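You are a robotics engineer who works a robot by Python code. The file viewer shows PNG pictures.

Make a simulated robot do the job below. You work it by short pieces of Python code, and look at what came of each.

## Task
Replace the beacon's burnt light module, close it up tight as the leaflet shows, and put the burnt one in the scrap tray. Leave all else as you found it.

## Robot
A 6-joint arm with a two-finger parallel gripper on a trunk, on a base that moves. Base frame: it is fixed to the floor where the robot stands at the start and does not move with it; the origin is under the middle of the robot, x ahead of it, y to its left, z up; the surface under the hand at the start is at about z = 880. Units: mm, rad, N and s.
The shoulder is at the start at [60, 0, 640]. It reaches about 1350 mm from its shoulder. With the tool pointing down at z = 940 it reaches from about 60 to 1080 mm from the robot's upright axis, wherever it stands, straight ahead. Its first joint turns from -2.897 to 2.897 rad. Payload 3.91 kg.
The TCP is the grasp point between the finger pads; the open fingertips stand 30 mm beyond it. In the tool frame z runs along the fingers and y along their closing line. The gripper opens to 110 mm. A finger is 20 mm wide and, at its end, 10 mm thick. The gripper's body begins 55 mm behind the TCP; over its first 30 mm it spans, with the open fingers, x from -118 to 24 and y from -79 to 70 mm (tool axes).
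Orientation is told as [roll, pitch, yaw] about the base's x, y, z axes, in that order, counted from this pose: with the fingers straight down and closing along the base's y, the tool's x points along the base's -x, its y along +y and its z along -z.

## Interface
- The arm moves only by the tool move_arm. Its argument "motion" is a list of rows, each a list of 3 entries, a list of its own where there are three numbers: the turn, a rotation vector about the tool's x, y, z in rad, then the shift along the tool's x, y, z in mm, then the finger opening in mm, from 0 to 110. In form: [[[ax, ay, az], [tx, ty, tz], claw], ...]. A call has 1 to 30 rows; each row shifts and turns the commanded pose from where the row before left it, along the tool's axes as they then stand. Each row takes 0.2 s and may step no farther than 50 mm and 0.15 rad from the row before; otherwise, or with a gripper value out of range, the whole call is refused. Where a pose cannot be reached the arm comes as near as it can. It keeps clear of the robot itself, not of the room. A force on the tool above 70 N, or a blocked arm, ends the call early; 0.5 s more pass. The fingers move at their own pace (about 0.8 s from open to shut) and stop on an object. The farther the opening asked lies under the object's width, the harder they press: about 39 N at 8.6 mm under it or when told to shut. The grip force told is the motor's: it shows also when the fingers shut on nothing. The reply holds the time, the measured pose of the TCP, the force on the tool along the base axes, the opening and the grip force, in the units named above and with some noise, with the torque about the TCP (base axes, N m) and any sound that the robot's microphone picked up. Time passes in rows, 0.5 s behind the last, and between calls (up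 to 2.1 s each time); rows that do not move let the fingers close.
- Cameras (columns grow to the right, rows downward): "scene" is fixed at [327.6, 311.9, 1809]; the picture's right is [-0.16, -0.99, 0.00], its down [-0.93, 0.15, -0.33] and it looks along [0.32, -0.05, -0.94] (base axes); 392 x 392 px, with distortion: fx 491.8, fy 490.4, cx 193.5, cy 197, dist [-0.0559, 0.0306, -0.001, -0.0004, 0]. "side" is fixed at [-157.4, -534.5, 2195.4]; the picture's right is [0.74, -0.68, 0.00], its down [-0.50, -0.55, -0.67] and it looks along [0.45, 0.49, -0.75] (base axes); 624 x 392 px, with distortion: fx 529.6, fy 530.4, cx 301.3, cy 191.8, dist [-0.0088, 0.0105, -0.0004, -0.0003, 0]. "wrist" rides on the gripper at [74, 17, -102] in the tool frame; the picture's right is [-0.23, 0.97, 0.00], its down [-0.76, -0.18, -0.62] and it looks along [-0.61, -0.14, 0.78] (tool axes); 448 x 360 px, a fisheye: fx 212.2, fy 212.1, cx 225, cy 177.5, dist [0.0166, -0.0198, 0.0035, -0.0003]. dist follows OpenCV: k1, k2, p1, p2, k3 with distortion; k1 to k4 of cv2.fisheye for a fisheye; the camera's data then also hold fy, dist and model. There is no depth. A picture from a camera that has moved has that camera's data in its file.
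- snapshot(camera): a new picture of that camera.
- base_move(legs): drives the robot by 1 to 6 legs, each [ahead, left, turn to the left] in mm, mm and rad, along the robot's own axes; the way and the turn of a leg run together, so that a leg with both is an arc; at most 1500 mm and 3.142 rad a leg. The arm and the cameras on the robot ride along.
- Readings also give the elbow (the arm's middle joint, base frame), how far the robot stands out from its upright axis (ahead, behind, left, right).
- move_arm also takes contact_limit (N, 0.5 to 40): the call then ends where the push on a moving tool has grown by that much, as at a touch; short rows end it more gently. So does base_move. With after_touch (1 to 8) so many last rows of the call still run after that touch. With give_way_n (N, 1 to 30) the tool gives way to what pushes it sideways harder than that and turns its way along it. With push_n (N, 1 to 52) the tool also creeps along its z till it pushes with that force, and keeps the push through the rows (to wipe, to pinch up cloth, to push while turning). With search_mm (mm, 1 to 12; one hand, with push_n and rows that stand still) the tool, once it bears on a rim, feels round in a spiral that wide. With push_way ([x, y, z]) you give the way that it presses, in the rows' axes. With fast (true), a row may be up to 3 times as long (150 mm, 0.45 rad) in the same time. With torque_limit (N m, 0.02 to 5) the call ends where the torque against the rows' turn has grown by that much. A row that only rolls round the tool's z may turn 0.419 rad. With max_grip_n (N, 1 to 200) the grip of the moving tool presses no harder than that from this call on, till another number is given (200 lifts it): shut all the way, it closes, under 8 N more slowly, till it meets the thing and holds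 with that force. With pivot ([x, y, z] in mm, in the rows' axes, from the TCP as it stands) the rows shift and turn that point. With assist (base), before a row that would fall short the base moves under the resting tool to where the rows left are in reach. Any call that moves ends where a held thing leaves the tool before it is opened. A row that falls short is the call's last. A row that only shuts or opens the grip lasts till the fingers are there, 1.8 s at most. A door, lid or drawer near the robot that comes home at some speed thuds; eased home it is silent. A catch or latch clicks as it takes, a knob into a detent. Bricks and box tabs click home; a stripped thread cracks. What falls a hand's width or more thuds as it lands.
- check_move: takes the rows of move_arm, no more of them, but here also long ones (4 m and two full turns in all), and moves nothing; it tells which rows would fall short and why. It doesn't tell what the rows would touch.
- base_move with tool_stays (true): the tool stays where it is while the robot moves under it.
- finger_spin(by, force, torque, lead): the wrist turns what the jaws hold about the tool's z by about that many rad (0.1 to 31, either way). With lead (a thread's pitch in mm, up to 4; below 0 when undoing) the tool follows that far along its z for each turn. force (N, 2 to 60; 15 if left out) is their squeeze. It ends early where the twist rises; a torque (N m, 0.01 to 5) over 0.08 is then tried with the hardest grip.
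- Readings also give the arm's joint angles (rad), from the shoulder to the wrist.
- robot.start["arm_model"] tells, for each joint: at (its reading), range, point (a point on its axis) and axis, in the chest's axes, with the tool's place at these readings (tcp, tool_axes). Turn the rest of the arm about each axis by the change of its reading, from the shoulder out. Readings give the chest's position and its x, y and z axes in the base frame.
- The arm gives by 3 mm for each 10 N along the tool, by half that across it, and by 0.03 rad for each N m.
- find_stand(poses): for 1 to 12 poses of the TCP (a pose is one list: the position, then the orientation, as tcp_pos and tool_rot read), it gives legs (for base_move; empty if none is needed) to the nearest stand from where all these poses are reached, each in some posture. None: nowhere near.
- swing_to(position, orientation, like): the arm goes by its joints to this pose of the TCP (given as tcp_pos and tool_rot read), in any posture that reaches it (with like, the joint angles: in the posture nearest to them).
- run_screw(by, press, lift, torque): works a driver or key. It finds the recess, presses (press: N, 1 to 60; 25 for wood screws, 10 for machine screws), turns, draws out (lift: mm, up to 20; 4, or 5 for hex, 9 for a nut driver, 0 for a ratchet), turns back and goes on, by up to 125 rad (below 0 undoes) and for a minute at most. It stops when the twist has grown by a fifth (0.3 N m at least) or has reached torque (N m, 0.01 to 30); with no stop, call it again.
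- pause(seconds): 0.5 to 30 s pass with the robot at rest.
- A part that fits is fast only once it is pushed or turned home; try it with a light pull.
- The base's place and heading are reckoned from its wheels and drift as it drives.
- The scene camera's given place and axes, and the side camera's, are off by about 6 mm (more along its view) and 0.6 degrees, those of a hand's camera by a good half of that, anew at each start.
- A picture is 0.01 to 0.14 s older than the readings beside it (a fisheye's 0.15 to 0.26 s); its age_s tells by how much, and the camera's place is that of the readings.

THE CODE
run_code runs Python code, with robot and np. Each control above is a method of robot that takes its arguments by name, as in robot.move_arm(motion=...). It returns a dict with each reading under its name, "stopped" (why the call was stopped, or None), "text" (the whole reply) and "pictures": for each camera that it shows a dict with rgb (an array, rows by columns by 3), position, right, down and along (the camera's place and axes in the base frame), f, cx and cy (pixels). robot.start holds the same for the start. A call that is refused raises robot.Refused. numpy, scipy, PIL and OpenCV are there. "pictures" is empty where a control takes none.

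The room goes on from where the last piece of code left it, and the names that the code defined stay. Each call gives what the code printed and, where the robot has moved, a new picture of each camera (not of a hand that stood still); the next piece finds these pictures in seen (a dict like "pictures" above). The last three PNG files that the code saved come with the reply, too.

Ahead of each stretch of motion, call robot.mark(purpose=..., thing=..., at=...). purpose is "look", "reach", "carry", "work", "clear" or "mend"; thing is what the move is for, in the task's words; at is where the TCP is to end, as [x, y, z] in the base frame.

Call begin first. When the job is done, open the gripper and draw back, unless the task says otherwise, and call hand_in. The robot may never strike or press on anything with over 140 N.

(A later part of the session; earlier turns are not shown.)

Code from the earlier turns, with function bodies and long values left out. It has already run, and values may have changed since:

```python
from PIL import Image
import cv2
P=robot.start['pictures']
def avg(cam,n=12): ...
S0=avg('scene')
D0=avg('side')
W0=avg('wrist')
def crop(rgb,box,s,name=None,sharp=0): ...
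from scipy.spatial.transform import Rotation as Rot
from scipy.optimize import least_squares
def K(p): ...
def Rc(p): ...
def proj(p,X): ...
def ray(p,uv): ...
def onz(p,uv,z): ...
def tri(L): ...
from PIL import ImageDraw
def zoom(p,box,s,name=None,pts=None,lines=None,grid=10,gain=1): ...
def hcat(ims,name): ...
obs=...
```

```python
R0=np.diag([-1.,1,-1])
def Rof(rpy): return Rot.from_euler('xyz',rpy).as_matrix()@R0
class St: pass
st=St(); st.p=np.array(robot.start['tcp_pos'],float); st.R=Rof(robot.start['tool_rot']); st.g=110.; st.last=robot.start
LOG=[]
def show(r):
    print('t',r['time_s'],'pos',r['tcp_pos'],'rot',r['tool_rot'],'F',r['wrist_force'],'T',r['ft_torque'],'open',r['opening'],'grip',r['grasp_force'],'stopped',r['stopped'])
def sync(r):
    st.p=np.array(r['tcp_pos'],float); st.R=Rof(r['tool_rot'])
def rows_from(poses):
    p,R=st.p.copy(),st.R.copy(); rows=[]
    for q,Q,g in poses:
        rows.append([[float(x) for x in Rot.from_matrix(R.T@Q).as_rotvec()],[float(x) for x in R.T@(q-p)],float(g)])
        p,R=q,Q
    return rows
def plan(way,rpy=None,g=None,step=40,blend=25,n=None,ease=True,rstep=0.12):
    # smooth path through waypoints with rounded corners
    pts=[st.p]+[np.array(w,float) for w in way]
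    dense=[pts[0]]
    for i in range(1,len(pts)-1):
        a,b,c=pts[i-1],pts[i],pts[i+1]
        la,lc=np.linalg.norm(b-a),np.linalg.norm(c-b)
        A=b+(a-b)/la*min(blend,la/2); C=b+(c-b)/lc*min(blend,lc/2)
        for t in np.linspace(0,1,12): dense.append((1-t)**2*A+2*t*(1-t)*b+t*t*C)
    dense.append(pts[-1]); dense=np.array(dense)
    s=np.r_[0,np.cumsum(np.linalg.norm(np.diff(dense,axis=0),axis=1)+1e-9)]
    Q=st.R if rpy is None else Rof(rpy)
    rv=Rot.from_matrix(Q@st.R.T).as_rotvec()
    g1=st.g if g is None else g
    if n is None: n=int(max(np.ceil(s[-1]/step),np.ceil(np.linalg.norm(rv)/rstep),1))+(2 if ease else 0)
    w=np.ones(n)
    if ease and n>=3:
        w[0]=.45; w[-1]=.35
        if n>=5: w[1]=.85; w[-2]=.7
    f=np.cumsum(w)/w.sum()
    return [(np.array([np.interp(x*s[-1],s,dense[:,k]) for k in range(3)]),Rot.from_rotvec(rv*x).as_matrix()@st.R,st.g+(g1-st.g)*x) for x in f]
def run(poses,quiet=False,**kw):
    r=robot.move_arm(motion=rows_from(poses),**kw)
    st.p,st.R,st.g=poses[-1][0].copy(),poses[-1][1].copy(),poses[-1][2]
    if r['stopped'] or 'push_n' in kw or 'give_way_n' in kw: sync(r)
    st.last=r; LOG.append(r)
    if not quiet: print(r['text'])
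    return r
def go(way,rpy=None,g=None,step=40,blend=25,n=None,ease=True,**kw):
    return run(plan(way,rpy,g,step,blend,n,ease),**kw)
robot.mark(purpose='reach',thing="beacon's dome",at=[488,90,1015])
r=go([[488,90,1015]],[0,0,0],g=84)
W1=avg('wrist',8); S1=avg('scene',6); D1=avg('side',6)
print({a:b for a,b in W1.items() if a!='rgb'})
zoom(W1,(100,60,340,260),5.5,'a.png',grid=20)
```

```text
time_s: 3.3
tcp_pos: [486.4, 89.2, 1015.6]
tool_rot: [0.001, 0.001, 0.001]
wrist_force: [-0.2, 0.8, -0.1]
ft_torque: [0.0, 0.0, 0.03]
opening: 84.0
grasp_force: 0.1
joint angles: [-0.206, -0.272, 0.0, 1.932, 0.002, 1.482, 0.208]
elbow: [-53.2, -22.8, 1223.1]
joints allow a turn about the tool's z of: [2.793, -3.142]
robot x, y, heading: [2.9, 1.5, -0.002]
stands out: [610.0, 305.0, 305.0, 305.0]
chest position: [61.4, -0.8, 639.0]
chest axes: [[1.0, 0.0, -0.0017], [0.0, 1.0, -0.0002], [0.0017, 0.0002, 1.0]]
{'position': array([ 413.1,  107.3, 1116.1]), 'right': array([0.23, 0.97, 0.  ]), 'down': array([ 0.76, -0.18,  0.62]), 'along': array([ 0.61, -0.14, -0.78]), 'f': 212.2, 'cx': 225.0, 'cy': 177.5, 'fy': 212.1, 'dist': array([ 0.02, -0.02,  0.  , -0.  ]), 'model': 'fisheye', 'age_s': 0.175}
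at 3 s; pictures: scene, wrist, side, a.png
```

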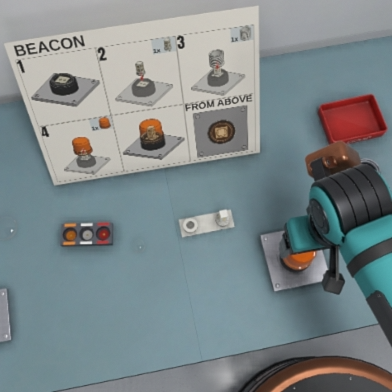

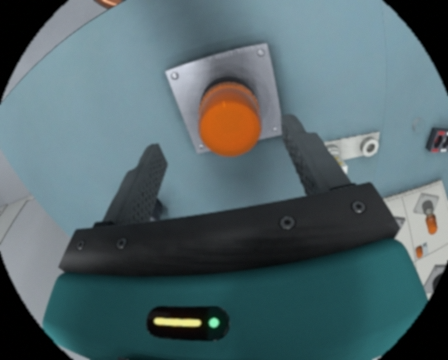

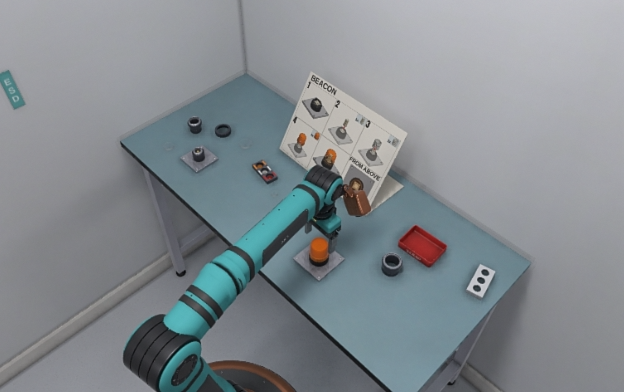

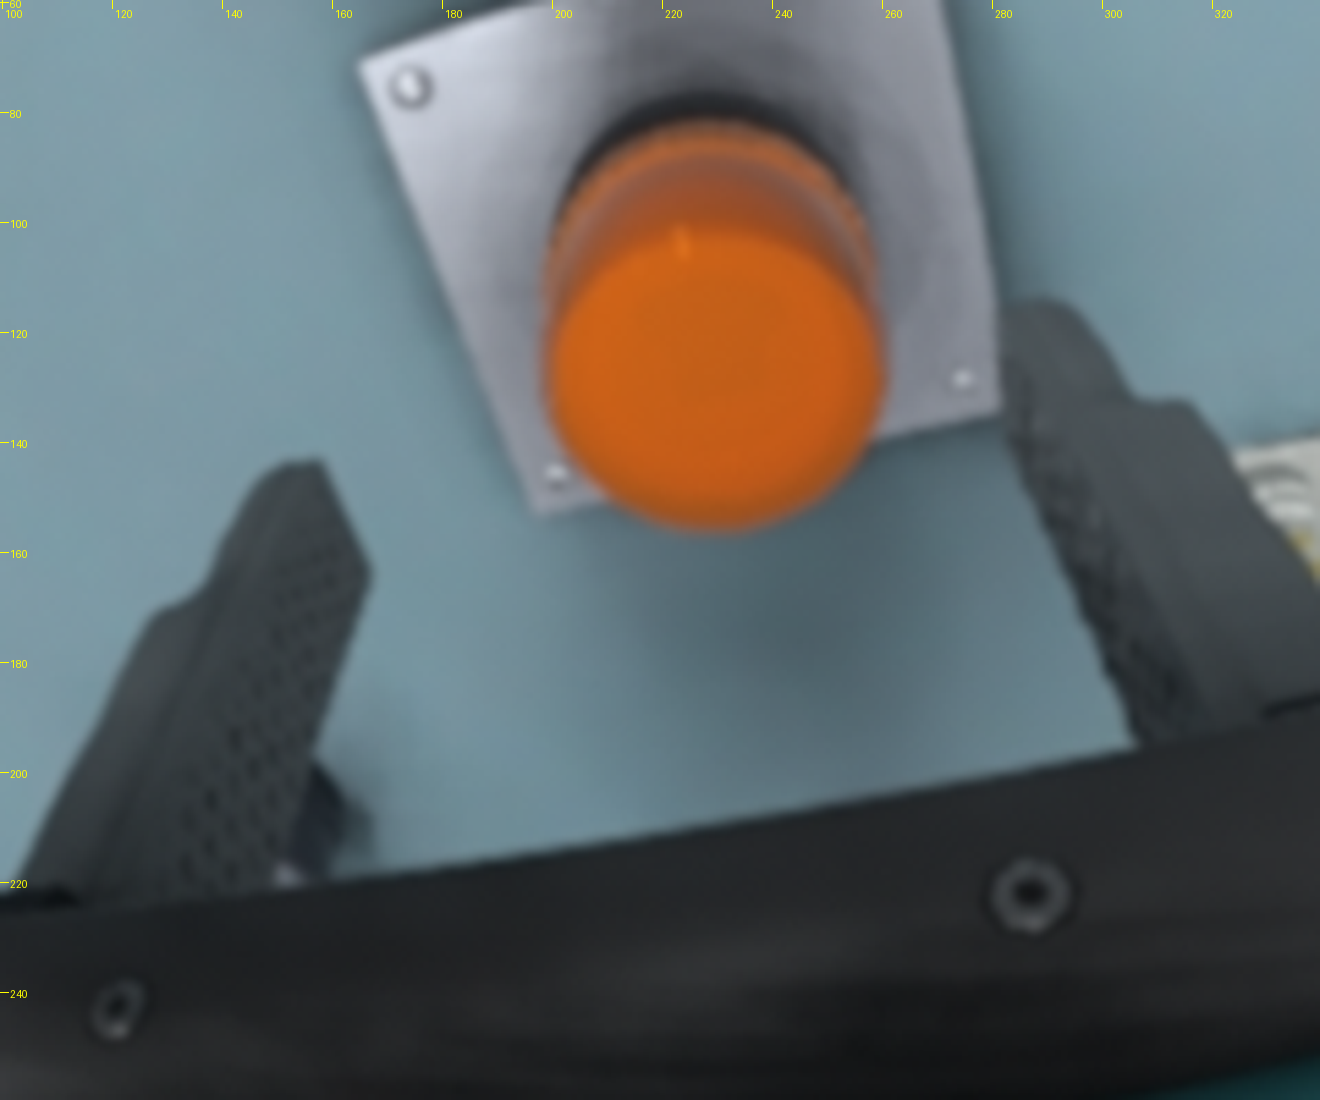

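```python
r=robot.snapshot(camera='wrist'); print(r.keys()); print(r['text'])
for i in range(5):
    r=robot.snapshot(camera='wrist'); p=r['pictures']['wrist']; print(r.get('tcp_pos'),r.get('tool_rot'),p['position'],p['along']*1000)
print(W0['position'],W0['along']*1000,P['wrist']['position'])
hcat([zoom(W1,(155,35,295,165),7)],'a.png')
hcat([zoom(W1,(130,135,180,185),9,gain=1.5),zoom(W1,(270,105,320,155),9,gain=1.5),zoom(W1,(320,120,390,175),8)],'b.png')
hcat([zoom(W0,(115,140,165,190),9,gain=1.5),zoom(W0,(290,105,340,155),9,gain=1.5)],'c.png')
```

```text
dict_keys(['stopped', 'text', 'taken', 'pictures'])
taken
None None [ 413.1  107.3 1116.1] [ 605.4 -141.1 -783.4]
None None [ 413.1  107.3 1116.1] [ 605.4 -141.1 -783.4]
None None [ 413.1  107.3 1116.1] [ 605.4 -141.1 -783.4]
None None [ 413.1  107.3 1116.1] [ 605.4 -141.1 -783.4]
None None [ 413.1  107.3 1116.1] [ 605.4 -141.1 -783.4]
[ 393.7  383.4 1171.5] [ 605.6 -142.4 -783. ] [ 393.7  383.4 1171.5]
at 3 s; pictures: a.png, b.png, c.png
```

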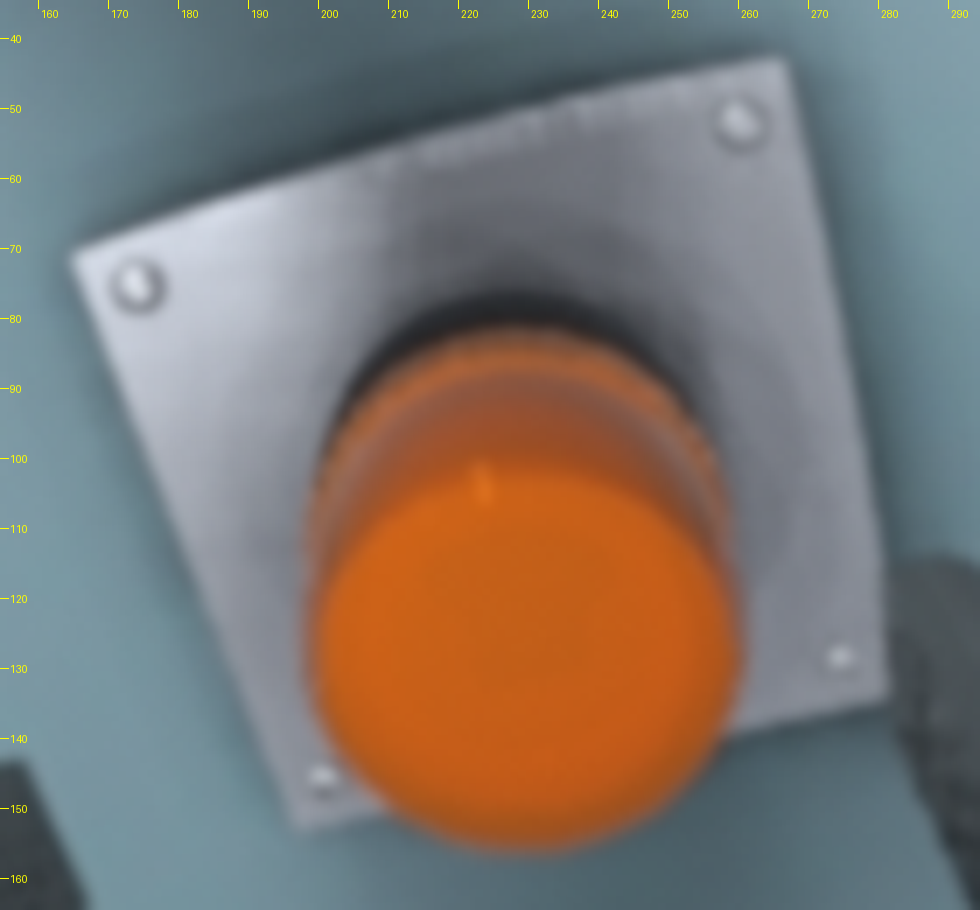

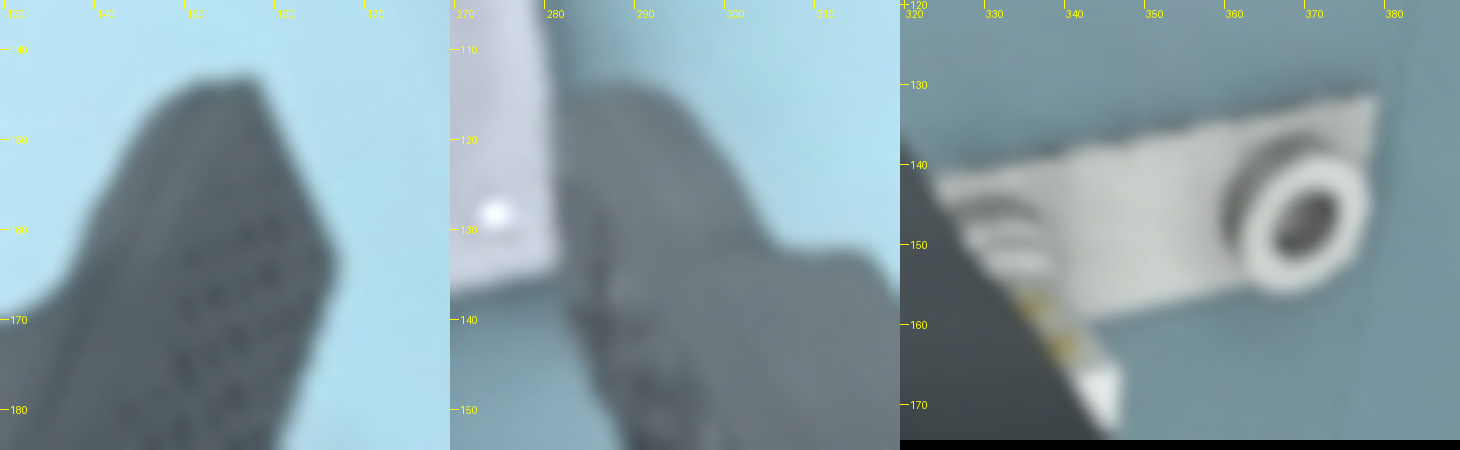

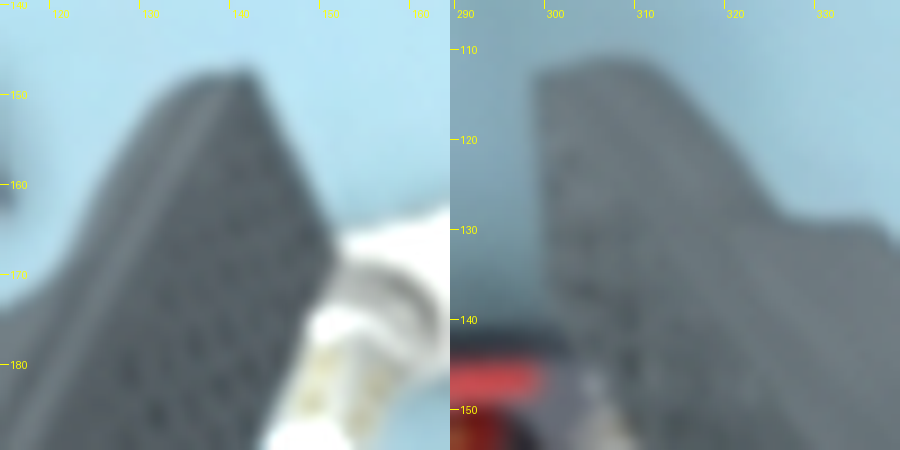

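```python
def mount_est(rs):
    ms=[];Ms=[]
    for r in rs:
        if 'wrist' not in r['pictures']: continue
        p=r['pictures']['wrist']; R=Rof(r['tool_rot'])
        ms.append(R.T@(p['position']-np.array(r['tcp_pos']))); Ms.append(Rc(p)@R)
    return np.mean(ms,0),Rot.from_matrix(np.array(Ms)).mean().as_matrix(),np.array(ms)
m0,M0,ms=mount_est([robot.start]+LOG); print(m0,M0,ms)
m0=np.array([74.,17.3,-101.6])
def toolpose(p):
    R=Rc(p).T@M0
    return p['position']-R@m0,R
for W in (W0,W1):
    t,R=toolpose(W); print(t)
for W,g in ((W0,110),(W1,84)):
    t,R=toolpose(W)
    print(proj(W,[t+R@np.array([x,y*g/2,30]) for y in(-1,1) for x in (10,-10)]))
```

```text
[  75.38   17.67 -101.04] [[-0.23  0.97  0.  ]
 [-0.76 -0.18 -0.62]
 [-0.61 -0.14  0.78]] [[  75.38   17.67 -101.04]]
[ 467.62  366.07 1069.84]
[ 486.99   90.14 1014.4 ]
[[150.65 150.48]
 [160.77 171.18]
 [299.7  119.44]
 [300.91 144.  ]]
[[166.01 146.6 ]
 [175.51 168.05]
 [281.7  122.41]
 [284.08 146.96]]
at 3 s; pictures: none, as the robot has not moved
```

```python
def corr(p,x,kind):
    q=dict(p)
    if kind=='wrist':
        t,R=toolpose(p)
        q['position']=p['position']+R@x[:3]
        Rn=Rc(p)@(R@Rot.from_rotvec(x[3:6]).as_matrix()@R.T).T
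    else:
        q['position']=p['position']+x[:3]
        Rn=Rc(p)@Rot.from_rotvec(x[3:6]).as_matrix().T
    q['right'],q['down'],q['along']=Rn
    return q
def kindof(p): return 'wrist' if p['model']=='fisheye' else ('scene' if p['rgb'].shape[1]==392 else 'side')
obs['mm'].append((W1,(174.3,75.5))); obs['mp'].append((W1,(260.4,52.2))); obs['pm'].append((W1,(200.7,145.8))); obs['pp'].append((W1,(274.6,128.5)))
obs['hole'].append((W1,(370.1,147.7))); obs['h_mp'].append((W1,(379.6,130.9)))
obs['c_mm']=[(S0,(330.2,278.6)),(D0,(318.6,281)),(W0,(47.7,133)),(W1,(164.2,70.6))]
obs['c_mp']=[(S0,(273.7,290.9)),(D0,(292.3,257.5)),(W0,(84.3,109.8)),(W1,(266.8,42.4))]
obs['c_pm']=[(S0,(314.6,224.06)),(D0,(344.6,258.1)),(W1,(196.6,153.3))]
obs['c_pp']=[(S0,(260.06,234.6)),(W0,(114.6,164.3)),(W1,(281.8,134.6))]
obs['lBR']=[(S0,(259.7,152.5)),(D0,(365.5,215.3))]
obs['lTR']=[(S0,(258.5,5.5)),(D0,(407.5,133))]
obs['lTL']=[(S0,(3.7,42.7)),(D0,(310.7,71.3))]
fing=[(W0,110,(10,-1),(142.2,146.8)),(W0,110,(-10,-1),(152.3,168.5)),(W0,110,(10,1),(298.5,112.7)),(W0,110,(-10,1),(300,136)),
      (W1,84,(10,-1),(157.7,142.7)),(W1,84,(-10,-1),(167.6,164))]
def bundle(verbose=True,fw=1.0):
    keys=list(obs); X0=np.array([tri(obs[k])[0] for k in keys])
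    def res(v):
        C={'wrist':v[0:6],'scene':v[6:12],'side':v[12:18]}; fg=v[18:21]; X=v[21:].reshape(-1,3); out=[]
        cache={}
        def cc(p):
            if id(p) not in cache: cache[id(p)]=corr(p,C[kindof(p)],kindof(p))
            return cache[id(p)]
        for k,x in zip(keys,X):
            for p,uv in obs[k]: out+=list((proj(cc(p),x)[0]-uv)/0.4)
        for p,g,(a,s),uv in fing:
            t,R=toolpose(p)
            out+=list((proj(cc(p),t+R@np.array([a*(1+fg[0]/10),s*(g/2+fg[1]),30+fg[2]]))[0]-uv)/0.8*fw)
        out+=list(v[0:3]/3)+list(v[3:6]/.005)+list(v[6:9]/5)+list(v[9:12]/.008)+list(v[12:15]/5)+list(v[15:18]/.008)+list(fg/np.array([1,1.5,1.]))
        d=dict(zip(keys,X))
        zs=np.array([d[k][2] for k in('mm','mp','pm','pp')]); out+=list((zs-zs.mean())/.2)
        zs=np.array([d[k][2] for k in('c_mm','c_mp','c_pm','c_pp')]); out+=list((zs-zs.mean())/.2)
        zs=np.array([d[k][2] for k in('h_mm','h_mp','h_pm','h_pp')]); out+=list((zs-zs.mean())/.2)
        return np.array(out)
    s=least_squares(res,np.r_[np.zeros(21),X0.ravel()],x_scale='jac')
    v=s.x; sd=np.sqrt(np.diag(np.linalg.inv(s.jac.T@s.jac)))
    if verbose:
        print('cost',s.cost,len(s.fun)); print('wrist',v[:3],v[3:6]*1000,'sd',sd[:3],sd[3:6]*1000); print('scene',v[6:9],v[9:12]*1000,'side',v[12:15],v[15:18]*1000,'finger',v[18:21])
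        for k,x,e in zip(keys,v[21:].reshape(-1,3),sd[21:].reshape(-1,3)): print(k,x,e)
    return {'wrist':v[0:6],'scene':v[6:12],'side':v[12:18]},dict(zip(keys,v[21:].reshape(-1,3))),s
CAL,PT,s=bundle()
print(s.fun)
print('centre',np.mean([PT[k] for k in('mm','mp','pm','pp')],0),np.mean([PT[k] for k in('c_mm','c_mp','c_pm','c_pp')],0))
_,PT2,_=bundle(False,0.01); print('nofinger',_.x[:6],np.mean([PT2[k] for k in('mm','mp','pm','pp')],0))
```

```text
cost 19.908148261641664 147
wrist [-4.52  1.82  0.31] [-4.59 -5.47 -2.54] sd [1.14 0.53 1.92] [2.18 3.95 1.47]
scene [-1.08  1.86 -4.83] [ 3.79 -0.22 -0.47] side [ 2.71 -1.22  0.48] [-1.71 -1.45  6.5 ] finger [-0.27  2.14 -0.21]
mp [443.61 141.14 890.55] [1.17 0.53 2.11]
mm [447.05  48.92 890.54] [1.16 0.55 2.11]
pm [538.48  52.2  890.56] [1.28 0.58 2.11]
pp [534.89 143.86 890.56] [1.27 0.59 2.11]
hole [584.2  281.88 895.56] [1.32 0.71 2.13]
modtop [586.69 218.57 928.85] [1.39 0.81 2.31]
h_mp [564.44 301.47 886.83] [1.31 0.71 2.09]
h_pp [601.91 302.56 886.82] [1.46 0.81 2.1 ]
h_mm [569.29 197.94 886.82] [1.42 0.88 2.1 ]
h_pm [605.53 198.82 886.81] [1.46 0.91 2.11]
c_mm [439.03  39.77 889.65] [1.16 0.57 2.1 ]
c_mp [434.48 149.74 889.66] [1.17 0.54 2.1 ]
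c_pm [547.96  43.74 889.68] [1.3  0.6  2.11]
c_pp [544.85 152.14 889.64] [1.29 0.61 2.1 ]
lBR [715.26 116.93 887.28] [1.96 1.05 3.3 ]
lTR [ 866.16  119.41 1146.42] [2.48 1.5  2.97]
lTL [ 867.32  540.93 1140.48] [4.26 2.59 4.82]
[-0.23 -0.13  0.53 -0.52  0.3   0.42 -0.25 -0.63 -0.19 -0.05  0.43 -0.63  0.26  0.64 -0.31 -0.64 -0.05  0.71  0.49  0.49  0.26  0.38  0.93  0.55  0.77 -0.25
  0.16  0.37  0.44  0.15 -0.06  0.04  0.38  0.32  0.02 -0.16  0.31  0.01 -0.25  0.03  0.23  0.09 -0.28  0.33 -1.07  0.15  0.08  0.51 -0.65  0.13 -0.3   0.06
 -0.26  0.1  -0.08  0.09  0.18  0.04  0.17  0.16  0.06 -0.46  0.18  0.1   0.57 -1.32 -0.12 -1.42 -0.16  0.44 -0.75 -0.17  0.01  0.85 -0.22  0.73 -0.01 -0.38
 -0.35 -0.47 -0.26  1.1   0.04 -0.02  0.05 -0.83 -0.49  0.21  0.32 -0.55  0.12 -0.81 -1.07  0.71 -0.    0.23  0.28 -0.32 -0.    0.08  0.12 -0.12  0.18 -0.27
  0.35 -1.83  0.22  0.51 -0.01  2.13 -0.21 -0.24 -0.48 -0.32 -1.51  0.61  0.1  -0.92 -1.09 -0.51 -0.22  0.37 -0.97  0.47 -0.03 -0.06  0.54 -0.24  0.1  -0.21
 -0.18  0.81 -0.27  1.43 -0.21 -0.07 -0.01  0.03  0.05 -0.03 -0.01  0.1  -0.07  0.01  0.05 -0.04 -0.02]
centre [491.01  96.53 890.55] [491.58  96.35 889.66]
nofinger [-0.36  0.23 -1.05 -0.   -0.   -0.  ] [486.3   94.71 892.08]
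at 3 s; pictures: none, as the robot has not moved
```

```python
def C(p): return corr(p,CAL[kindof(p)],kindof(p))
def ring(p,c,r,z,n=48):
    a=np.linspace(0,2*np.pi,n+1)
    return proj(C(p),np.c_[c[0]+r*np.cos(a),c[1]+r*np.sin(a),np.full(n+1,z)])
B=np.array([491.2,96.4])
rg=[(30,889.6),(30,907),(30,920),(27,925),(26,958)]
def ov(p,box,s,c,rg,**k): return zoom(p,box,s,lines=[ring(p,c,r,z) for r,z in rg],**k)
hcat([ov(W0,(40,125,100,190),11,B,rg),ov(W1,(190,70,270,165),8,B,rg)],'a.png')
hcat([ov(S0,(272,228,322,278),13,B,rg),ov(D0,(300,230,336,272),17,B,rg)],'b.png')
```

```text
at 3 s; pictures: a.png, b.png
```

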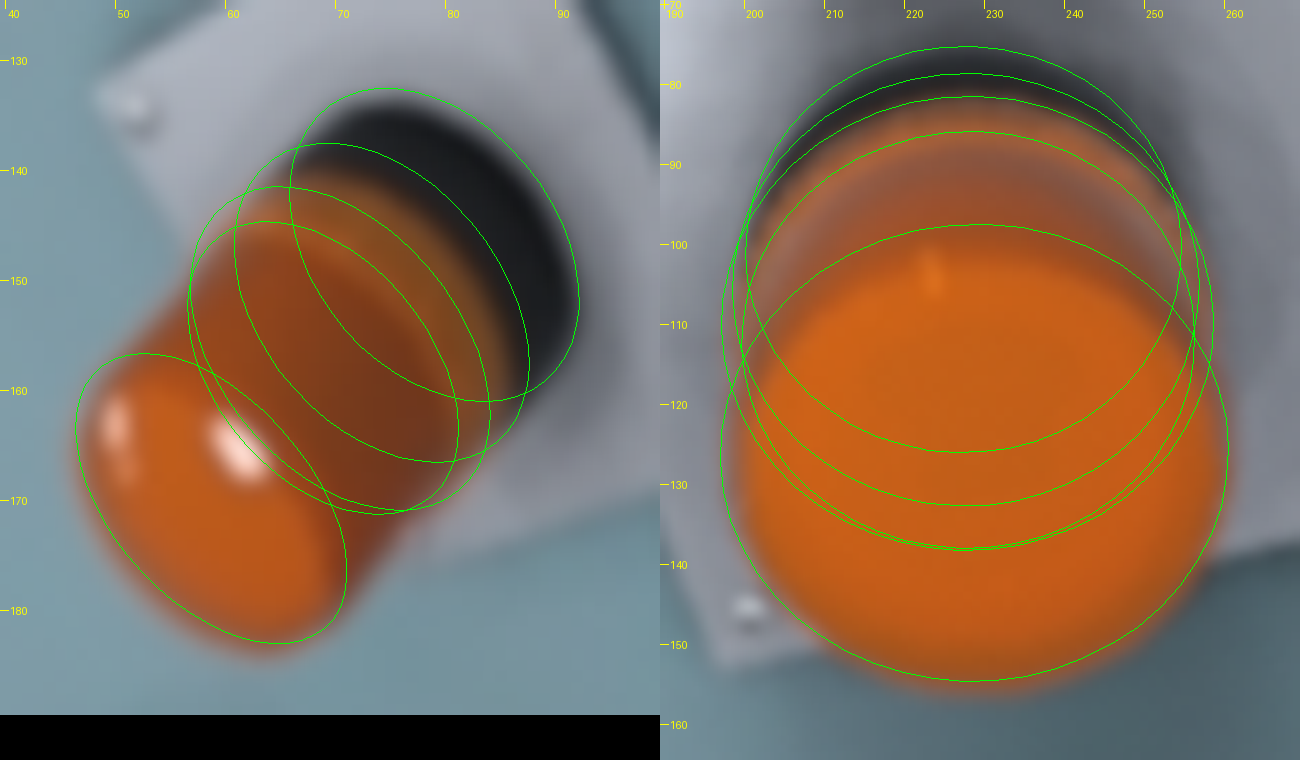

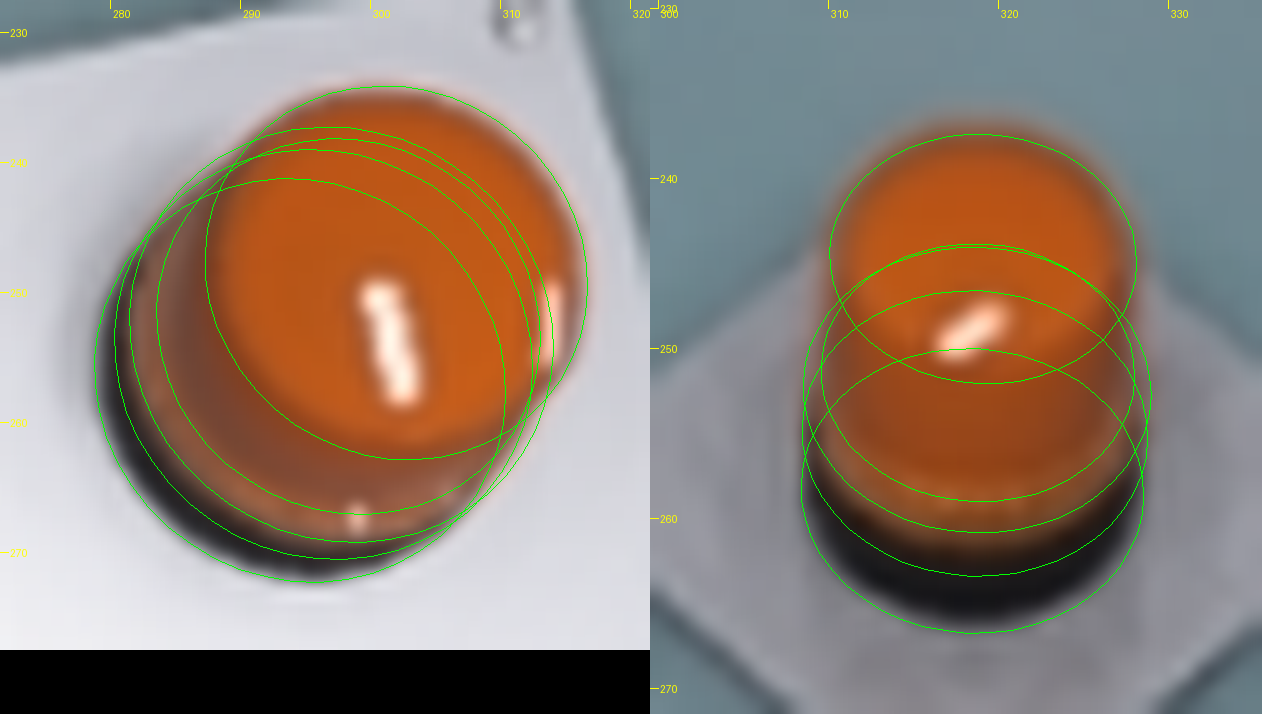

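```python
st.p=toolpose(W1)[0]
robot.mark(purpose='reach',thing="beacon's dome",at=[491,96.4,957])
r=go([[491,96.4,995],[491,96.4,957]],[0,0,-1.2],g=76,blend=15)
W2=avg('wrist',8); print(toolpose(W2)[0], r['pictures'].keys())
zoom(W2,(110,40,340,230),6,'a.png',lines=[ring(W2,B,r,z) for r,z in [(29,889.6),(29,921),(26,959)]],pts=proj(C(W2),[PT[k] for k in ('mm','mp','pm','pp','c_mm','c_mp','c_pm','c_pp')]))
```

```text
time_s: 6.2
tcp_pos: [489.5, 95.8, 958.2]
tool_rot: [0.0, 0.002, -1.201]
wrist_force: [-0.3, -0.4, -0.8]
ft_torque: [0.04, 0.01, -0.02]
opening: 76.7
grasp_force: 0.1
joint angles: [-0.218, -0.258, 0.0, 2.025, 0.002, 1.374, 1.419]
elbow: [-42.8, -21.5, 1223.4]
joints allow a turn about the tool's z of: [1.571, -4.363]
robot x, y, heading: [2.9, 1.5, -0.002]
stands out: [551.0, 305.0, 305.0, 305.0]
chest position: [61.4, -0.8, 639.0]
chest axes: [[1.0, 0.0, -0.0017], [0.0, 1.0, -0.0002], [0.0017, 0.0002, 1.0]]
[490.7   95.76 958.88] dict_keys([])
at 6 s; pictures: scene, wrist, side, a.png
```

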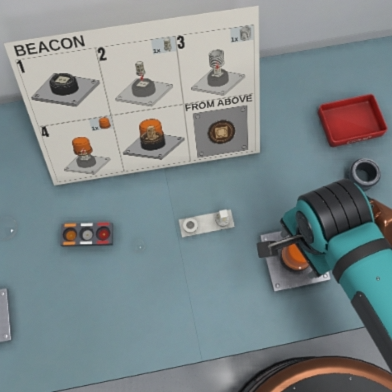

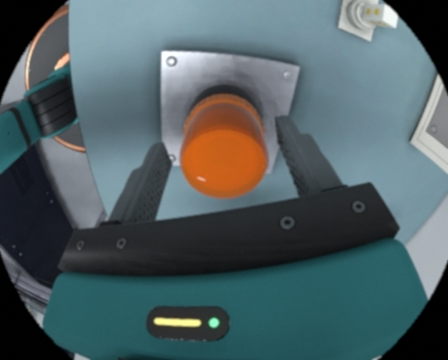

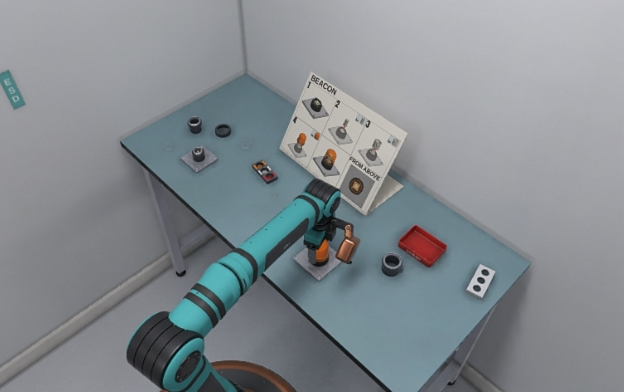

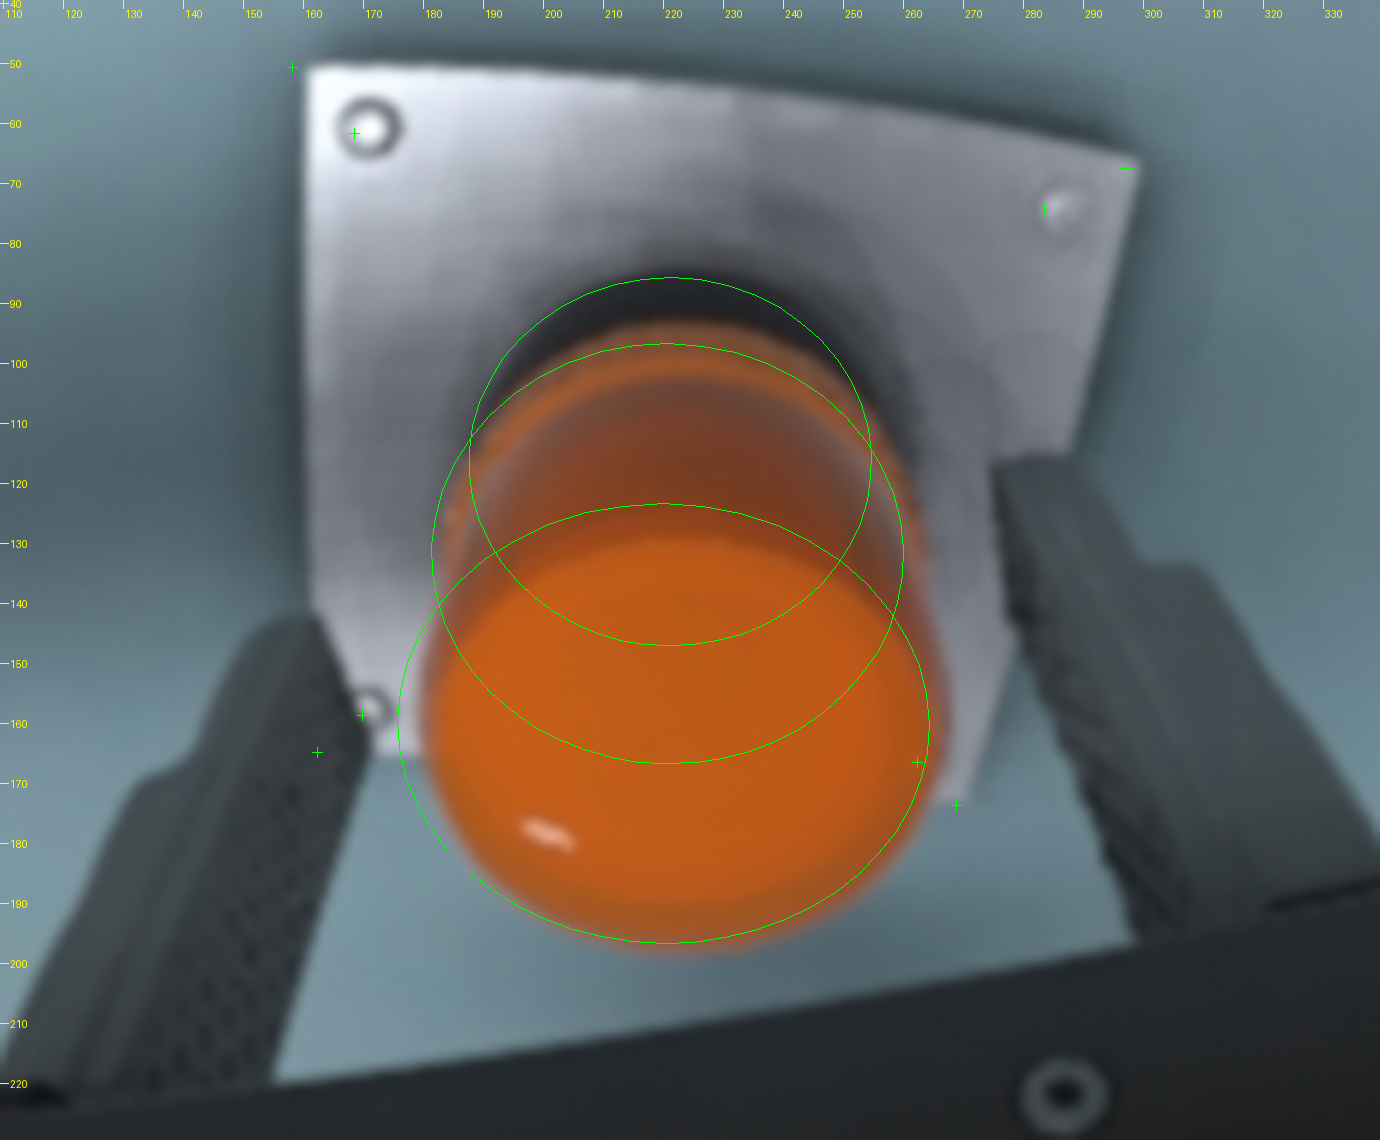

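```python
zoom(W2,(325,0,410,50),10,'a.png',pts=proj(C(W2),[PT[k] for k in ('h_mm','h_pm','modtop')]))
obs['mp'].append((W2,(171.0,60.6))); obs['pp'].append((W2,(286.7,74.4))); obs['mm'].append((W2,(171.2,157.6)))
obs['c_mp'].append((W2,(160.5,50.4))); obs['c_pp'].append((W2,(300.0,65.8))); obs['c_pm'].append((W2,(270.8,172.7)))
fing+=[(W2,76.4,(10,-1),(162.3,141.3)),(W2,76.4,(-10,-1),(171.8,163)),(W2,76.4,(10,1),(274.2,116.3)),(W2,76.4,(-10,1),(277,140))]
VD={}
def bundle(verbose=True,fw=1.0,vs=0.5):
    keys=list(obs); X0=np.array([tri(obs[k])[0] for k in keys])
    views=[]
    for k in keys:
        for p,uv in obs[k]:
            if p['model']=='fisheye' and not any(p is q for q in views): views.append(p)
    nv=len(views); o=21+6*nv
    def res(v):
        Cc={'wrist':v[0:6],'scene':v[6:12],'side':v[12:18]}; fg=v[18:21]; V=v[21:o].reshape(-1,6); X=v[o:].reshape(-1,3); out=[]
        cache={}; c0={}
        for p,dv in zip(views,V):
            c0[id(p)]=corr(p,Cc['wrist'],'wrist'); cache[id(p)]=corr(c0[id(p)],dv,'x')
        def cc(p):
            if id(p) not in cache: cache[id(p)]=corr(p,Cc[kindof(p)],kindof(p))
            return cache[id(p)]
        for k,x in zip(keys,X):
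            for p,uv in obs[k]: out+=list((proj(cc(p),x)[0]-uv)/0.35)
        for p,g,(a,s),uv in fing:
            t,R=toolpose(p)
            out+=list((proj(c0[id(p)],t+R@np.array([a*(1+fg[0]/10),s*(g/2+fg[1]),30+fg[2]]))[0]-uv)/1.0*fw)
        out+=list(v[0:3]/3)+list(v[3:6]/.005)+list(v[6:9]/5)+list(v[9:12]/.008)+list(v[12:15]/5)+list(v[15:18]/.008)+list(fg/np.array([1,1.5,1.5]))
        out+=list((V/np.array([vs,vs,vs,.001,.001,.001])).ravel())
        d=dict(zip(keys,X))
        for grp in (('mm','mp','pm','pp'),('c_mm','c_mp','c_pm','c_pp'),('h_mm','h_mp','h_pm','h_pp')):
            zs=np.array([d[k][2] for k in grp]); out+=list((zs-zs.mean())/.2)
        return np.array(out)
    s=least_squares(res,np.r_[np.zeros(o),X0.ravel()],x_scale='jac')
    v=s.x; sd=np.sqrt(np.diag(np.linalg.inv(s.jac.T@s.jac)))
    if verbose:
        print('cost',s.cost,len(s.fun)); print('wrist',v[:3],v[3:6]*1000,'sd',sd[:3],sd[3:6]*1000); print('scene',v[6:9],v[9:12]*1000,'side',v[12:15],v[15:18]*1000,'finger',v[18:21])
        print(v[21:o].reshape(-1,6)*[1,1,1,1000,1000,1000])
        for k,x,e in zip(keys,v[o:].reshape(-1,3),sd[o:].reshape(-1,3)): print(k,x,e)
    return {'wrist':v[0:6],'scene':v[6:12],'side':v[12:18]},dict(zip(keys,v[o:].reshape(-1,3))),s
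CAL,PT,s=bundle()
print('centre',np.mean([PT[k] for k in('mm','mp','pm','pp')],0),np.mean([PT[k] for k in('c_mm','c_mp','c_pm','c_pp')],0))
_,PT2,_=bundle(False,0.01); print('nofinger',_.x[:6],np.mean([PT2[k] for k in('mm','mp','pm','pp')],0))
```

```text
cost 29.874396760316525 185
wrist [-5.6   1.69  2.03] [-4.64 -8.54  0.06] sd [0.81 0.46 1.54] [2.28 3.24 2.26]
scene [-0.58  1.61 -5.52] [ 4.26 -1.98 -2.87] side [ 2.52 -2.14  0.78] [-1.22 -1.15  4.43] finger [-0.48  1.2  -0.94]
[[ 0.39  0.16  0.09  0.22 -0.4   0.26]
 [-0.11 -0.17  0.03 -0.22  0.03  0.09]
 [-0.3   0.02 -0.06 -0.08  0.2  -0.11]]
mp [445.5  140.78 888.69] [0.56 0.57 1.79]
mm [448.41  48.55 888.71] [0.57 0.69 1.79]
pm [540.27  51.44 888.72] [0.74 0.74 1.8 ]
pp [537.27 143.   888.73] [0.63 0.61 1.8 ]
hole [586.58 281.39 894.04] [0.92 0.73 2.01]
modtop [588.87 217.96 927.41] [0.97 0.81 2.09]
h_mp [566.85 301.05 885.25] [0.9  0.72 1.98]
h_pp [604.5  302.05 885.24] [1.06 0.81 1.99]
h_mm [571.43 197.37 885.24] [0.96 0.87 1.99]
h_pm [607.73 198.15 885.23] [1.01 0.91 1.99]
c_mm [440.59  39.31 887.78] [0.62 0.73 1.8 ]
c_mp [436.31 149.09 887.8 ] [0.57 0.56 1.79]
c_pm [549.65  43.04 887.81] [0.69 0.75 1.8 ]
c_pp [546.99 152.09 887.78] [0.65 0.62 1.8 ]
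lBR [717.51 115.86 885.6 ] [1.51 1.12 2.98]
lTR [ 868.4   117.79 1145.31] [2.2  1.62 2.73]
lTL [ 870.82  540.24 1139.25] [3.98 2.49 4.42]
centre [492.86  95.95 888.71] [493.39  95.88 887.79]
nofinger [-5.67  1.15 -0.97 -0.   -0.01 -0.  ] [492.61  95.7  891.97]
at 6 s; pictures: a.png
```

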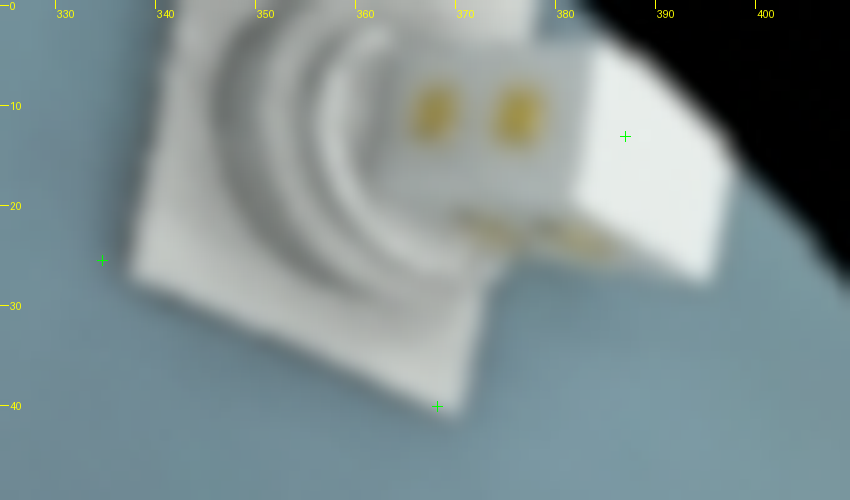

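```python
B=np.array([492.9,95.8])
robot.mark(purpose='work',thing="beacon's dome",at=[492.9,95.8,958])
p=st.p+np.array([2.2,0,0]); R=st.R
r=run([(p,R,62),(p,R,0),(p,R,0),(p,R,0)],max_grip_n=30)
def turn(dyaw,dz=0,step=0.3,g=None,**kw):
    n=int(np.ceil(abs(dyaw)/step))+1; w=np.ones(n); 
    if n>2: w[0]=w[-1]=.5
    f=np.cumsum(w)/w.sum(); g=st.g if g is None else g
    ax=-st.R[:,2]
    return run([(st.p+ax*dz*x,Rot.from_rotvec(ax*dyaw*x).as_matrix()@st.R,g) for x in f],**kw)
if 45<r['opening']<60:
    r=turn(1.2,0.5,step=0.2,torque_limit=1.5)
```

```text
time_s: 7.6
tcp_pos: [494.0, 95.6, 959.0]
tool_rot: [0.0, 0.002, -1.201]
wrist_force: [0.2, -1.2, 0.2]
mean force: [-0.39, -0.95, -0.23]
ft_torque: [0.03, -0.01, 0.0]
opening: 54.6
grasp_force: 27.2
joint angles: [-0.218, -0.255, 0.0, 2.021, 0.002, 1.374, 1.419]
elbow: [-41.6, -24.2, 1226.1]
joints allow a turn about the tool's z of: [1.571, -4.363]
robot x, y, heading: [2.9, 1.5, -0.002]
stands out: [554.0, 305.0, 305.0, 305.0]
chest position: [61.4, -0.9, 639.0]
chest axes: [[1.0, 0.0, -0.0018], [0.0, 1.0, -0.0001], [0.0018, 0.0001, 1.0]]
time_s: 9.7
tcp_pos: [493.9, 95.5, 959.3]
tool_rot: [0.0, 0.003, 0.001]
wrist_force: [0.4, -1.9, 0.1]
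ft_torque: [0.04, -0.02, -0.03]
opening: 54.6
grasp_force: 27.0
joint angles: [-0.218, -0.253, 0.0, 2.019, 0.0, 1.377, 0.218]
elbow: [-37.3, -19.7, 1223.0]
joints allow a turn about the tool's z of: [2.793, -3.142]
robot x, y, heading: [2.9, 1.5, -0.002]
stands out: [616.0, 305.0, 305.0, 305.0]
chest position: [61.4, -0.9, 639.0]
chest axes: [[1.0, 0.0, -0.0018], [0.0, 1.0, 0.0], [0.0018, 0.0, 1.0]]
at 10 s; pictures: scene, wrist, side
```

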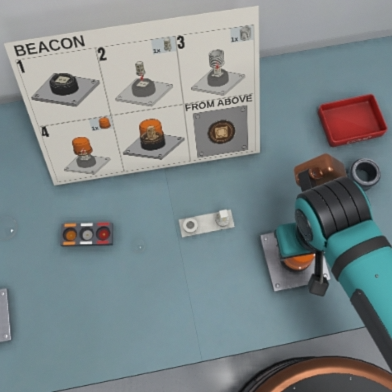

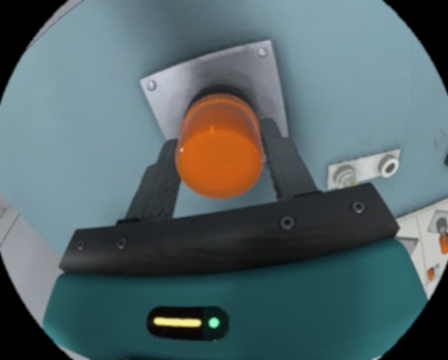

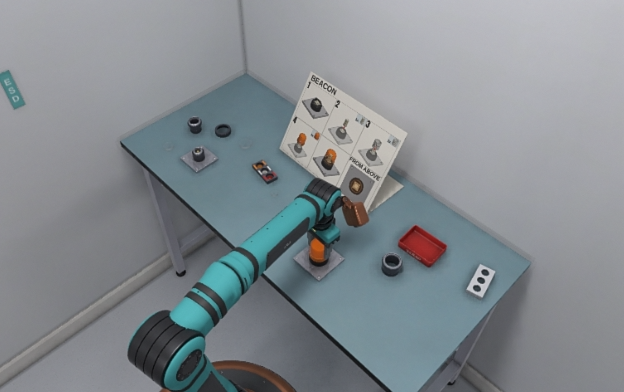

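```python
W3=avg('wrist',6)
robot.mark(purpose='work',thing="beacon's dome",at=[492.9,95.8,966])
r=robot.finger_spin(by=-15,force=20,torque=1.0,lead=-3)
print(r['text']); sync(r); LOG.append(r)
W4=avg('wrist',6); print(toolpose(W3)[0],toolpose(W4)[0])
hcat([zoom(W3,(130,30,310,210),4,grid=20),zoom(W4,(130,30,310,210),4,grid=20)],'a.png')
```

```text
time_s: 70.2
tcp_pos: [492.4, 96.4, 964.8]
tool_rot: [0.01, -0.004, 2.443]
wrist_force: [0.6, -0.8, 0.2]
mean force: [-0.1, -0.26, -0.22]
ft_torque: [0.01, -0.01, 0.0]
opening: 69.3
grasp_force: 0.0
joint angles: [-0.222, -0.251, 0.0, 2.005, -0.005, 1.396, -2.22]
elbow: [-39.3, -21.3, 1226.1]
robot x, y, heading: [2.9, 1.5, -0.002]
stands out: [562.0, 305.0, 305.0, 305.0]
chest position: [61.4, -0.8, 639.0]
chest axes: [[1.0, 0.0, -0.0018], [0.0, 1.0, -0.0002], [0.0018, 0.0002, 1.0]]
fingers rolled: -14.992
strokes: 6
[493.63  96.09 959.51] [493.79  97.29 964.71]
at 70 s; pictures: scene, wrist, side, a.png
```

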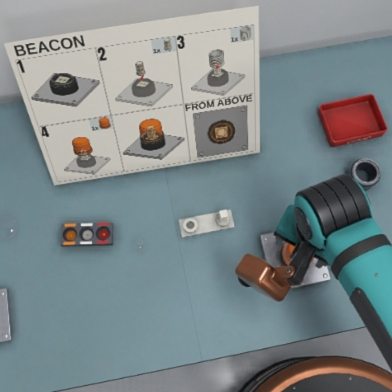

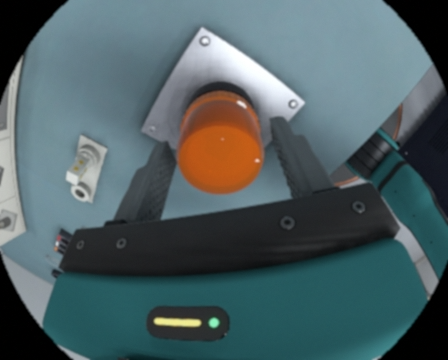

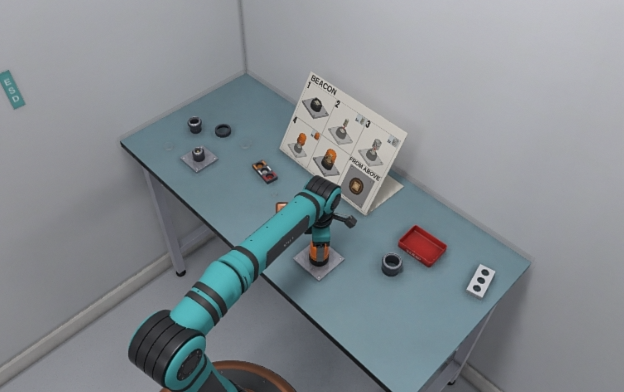

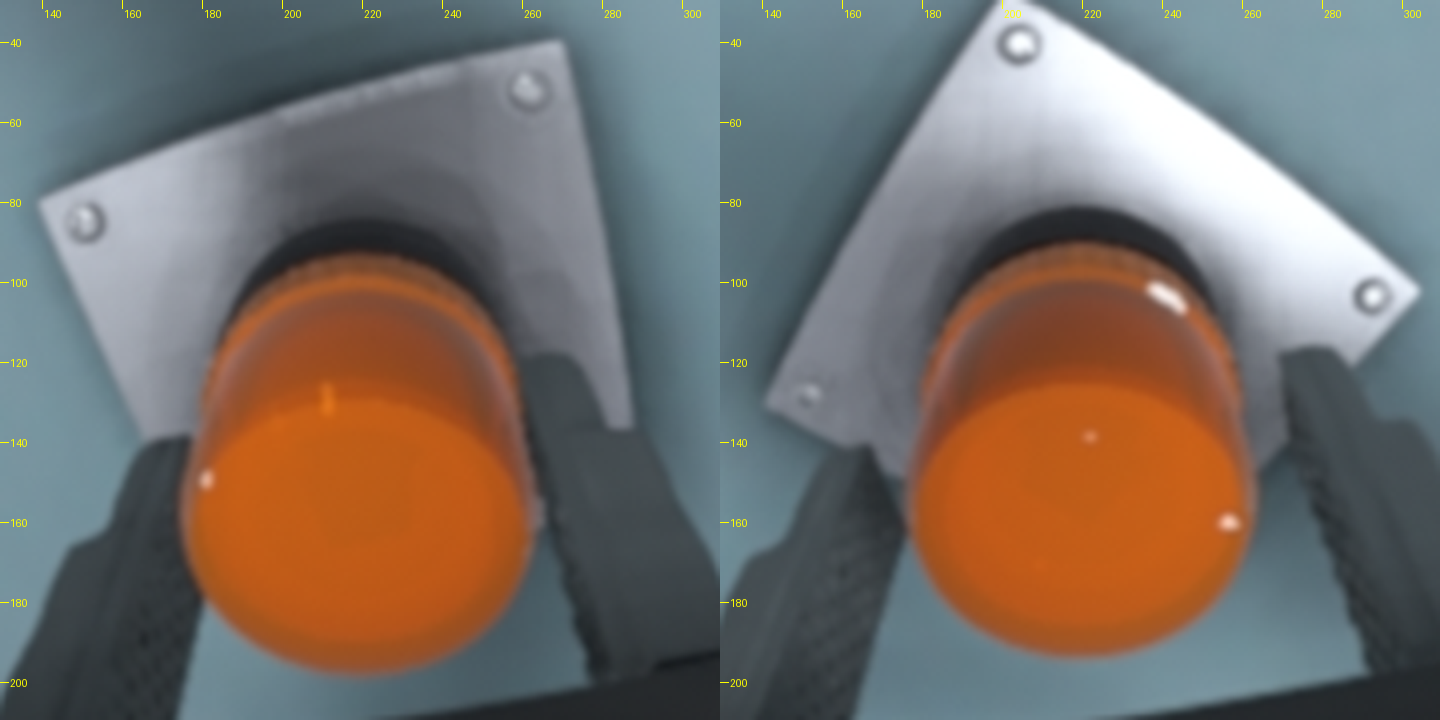

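```python
obs['mm'].append((W3,(151.0,85.1))); obs['mp'].append((W3,(261.6,51.7))); obs['c_mm'].append((W3,(138.7,79.6))); obs['c_mp'].append((W3,(270.3,39.0)))
obs['pm'].append((W4,(204.3,40.3))); obs['mm'].append((W4,(292.5,103.4))); obs['pp'].append((W4,(151.9,127.7)))
obs['c_mm'].append((W4,(305.2,102.0))); obs['c_pp'].append((W4,(140.0,130.5)))
obs['h_mm'].append((W2,(337.3,27.2))); obs['h_pm'].append((W2,(370.5,41.4)))
CAL,PT,s=bundle()
B=np.mean([PT[k] for k in('mm','mp','pm','pp','c_mm','c_mp','c_pm','c_pp')],0)[:2]; print(B)
from scipy.ndimage import map_coordinates
def prof(p,r,zs,ang):
    t,R=toolpose(p); d=C(p)['position'][:2]-B; a=np.arctan2(d[1],d[0])+ang
    uv=proj(C(p),np.c_[np.full(len(zs),B[0]+r*np.cos(a)),np.full(len(zs),B[1]+r*np.sin(a)),zs])
    return np.array([map_coordinates(p['rgb'][...,c].astype(float),[uv[:,1],uv[:,0]],order=3) for c in range(3)]).T
zs=np.arange(880,990,0.25)
for nm,p in (('W2',W2),('W3',W3),('W4',W4)):
    o=[]
    a=prof(p,29,zs,0); e=np.gradient(a[:,0]-a[:,2]); m=(zs>895)&(zs<925); o.append(zs[m][e[m].argmax()])
    a=prof(p,25,zs,0); e=np.gradient(a[:,0]); m=(zs>950)&(zs<975); o.append(zs[m][e[m].argmax()])
    a=prof(p,26.5,zs,np.pi); e=np.gradient(a[:,2]-a[:,0]); m=(zs>945)&(zs<975); o.append(zs[m][e[m].argmax()])
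    print(nm,o)
D4=avg('side',8)
hcat([zoom(D0,(300,230,336,272),16),zoom(D4,(300,230,336,272),16)],'a.png')
hcat([zoom(W4,(50,120,125,210),10)],'b.png')
```

```text
cost 44.18089239315852 219
wrist [-5.31  1.86  1.96] [-4.44 -9.82 -0.47] sd [0.6  0.43 1.39] [2.04 2.84 2.16]
scene [-1.29  1.51 -5.48] [ 4.24 -3.26 -2.84] side [ 2.44 -1.58  1.3 ] [-1.71 -1.36  4.08] finger [-0.46  1.28 -0.85]
[[ 0.45  0.11  0.12  0.14 -0.47  0.36]
 [ 0.18 -0.3   0.12 -0.48 -0.23  0.34]
 [-0.19  0.05  0.15 -0.08  0.14  0.78]
 [-0.24  0.37 -0.06  0.36  0.17 -0.84]
 [-0.21 -0.23 -0.3  -0.25  0.12 -0.17]]
mp [445.62 140.69 888.53] [0.36 0.35 1.52]
mm [449.14  48.26 888.57] [0.37 0.39 1.52]
pm [541.2   51.38 888.54] [0.43 0.41 1.53]
pp [537.82 143.07 888.57] [0.38 0.37 1.52]
hole [586.96 281.42 894.24] [0.74 0.61 1.73]
modtop [589.43 217.82 927.37] [0.81 0.68 1.85]
h_mp [567.28 301.1  885.28] [0.72 0.61 1.66]
h_pp [605.05 302.02 885.26] [0.88 0.71 1.68]
h_mm [572.33 196.2  885.26] [0.59 0.51 1.67]
h_pm [608.66 197.38 885.26] [0.7  0.56 1.67]
c_mm [441.14  39.33 888.25] [0.4  0.42 1.52]
c_mp [436.47 149.13 888.22] [0.38 0.36 1.51]
c_pm [550.07  43.11 888.24] [0.49 0.5  1.52]
c_pp [547.1  152.31 888.29] [0.4  0.39 1.52]
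lBR [718.19 115.64 885.63] [1.37 0.94 2.8 ]
lTR [ 868.9   117.56 1145.6 ] [2.07 1.47 2.6 ]
lTL [ 871.89  540.52 1138.85] [3.83 2.48 4.28]
[493.57  95.91]
W2 [np.float64(912.75), np.float64(963.5), np.float64(958.5)]
W3 [np.float64(913.5), np.float64(964.25), np.float64(960.0)]
W4 [np.float64(915.0), np.float64(967.0), np.float64(962.0)]
at 70 s; pictures: a.png, b.png
```

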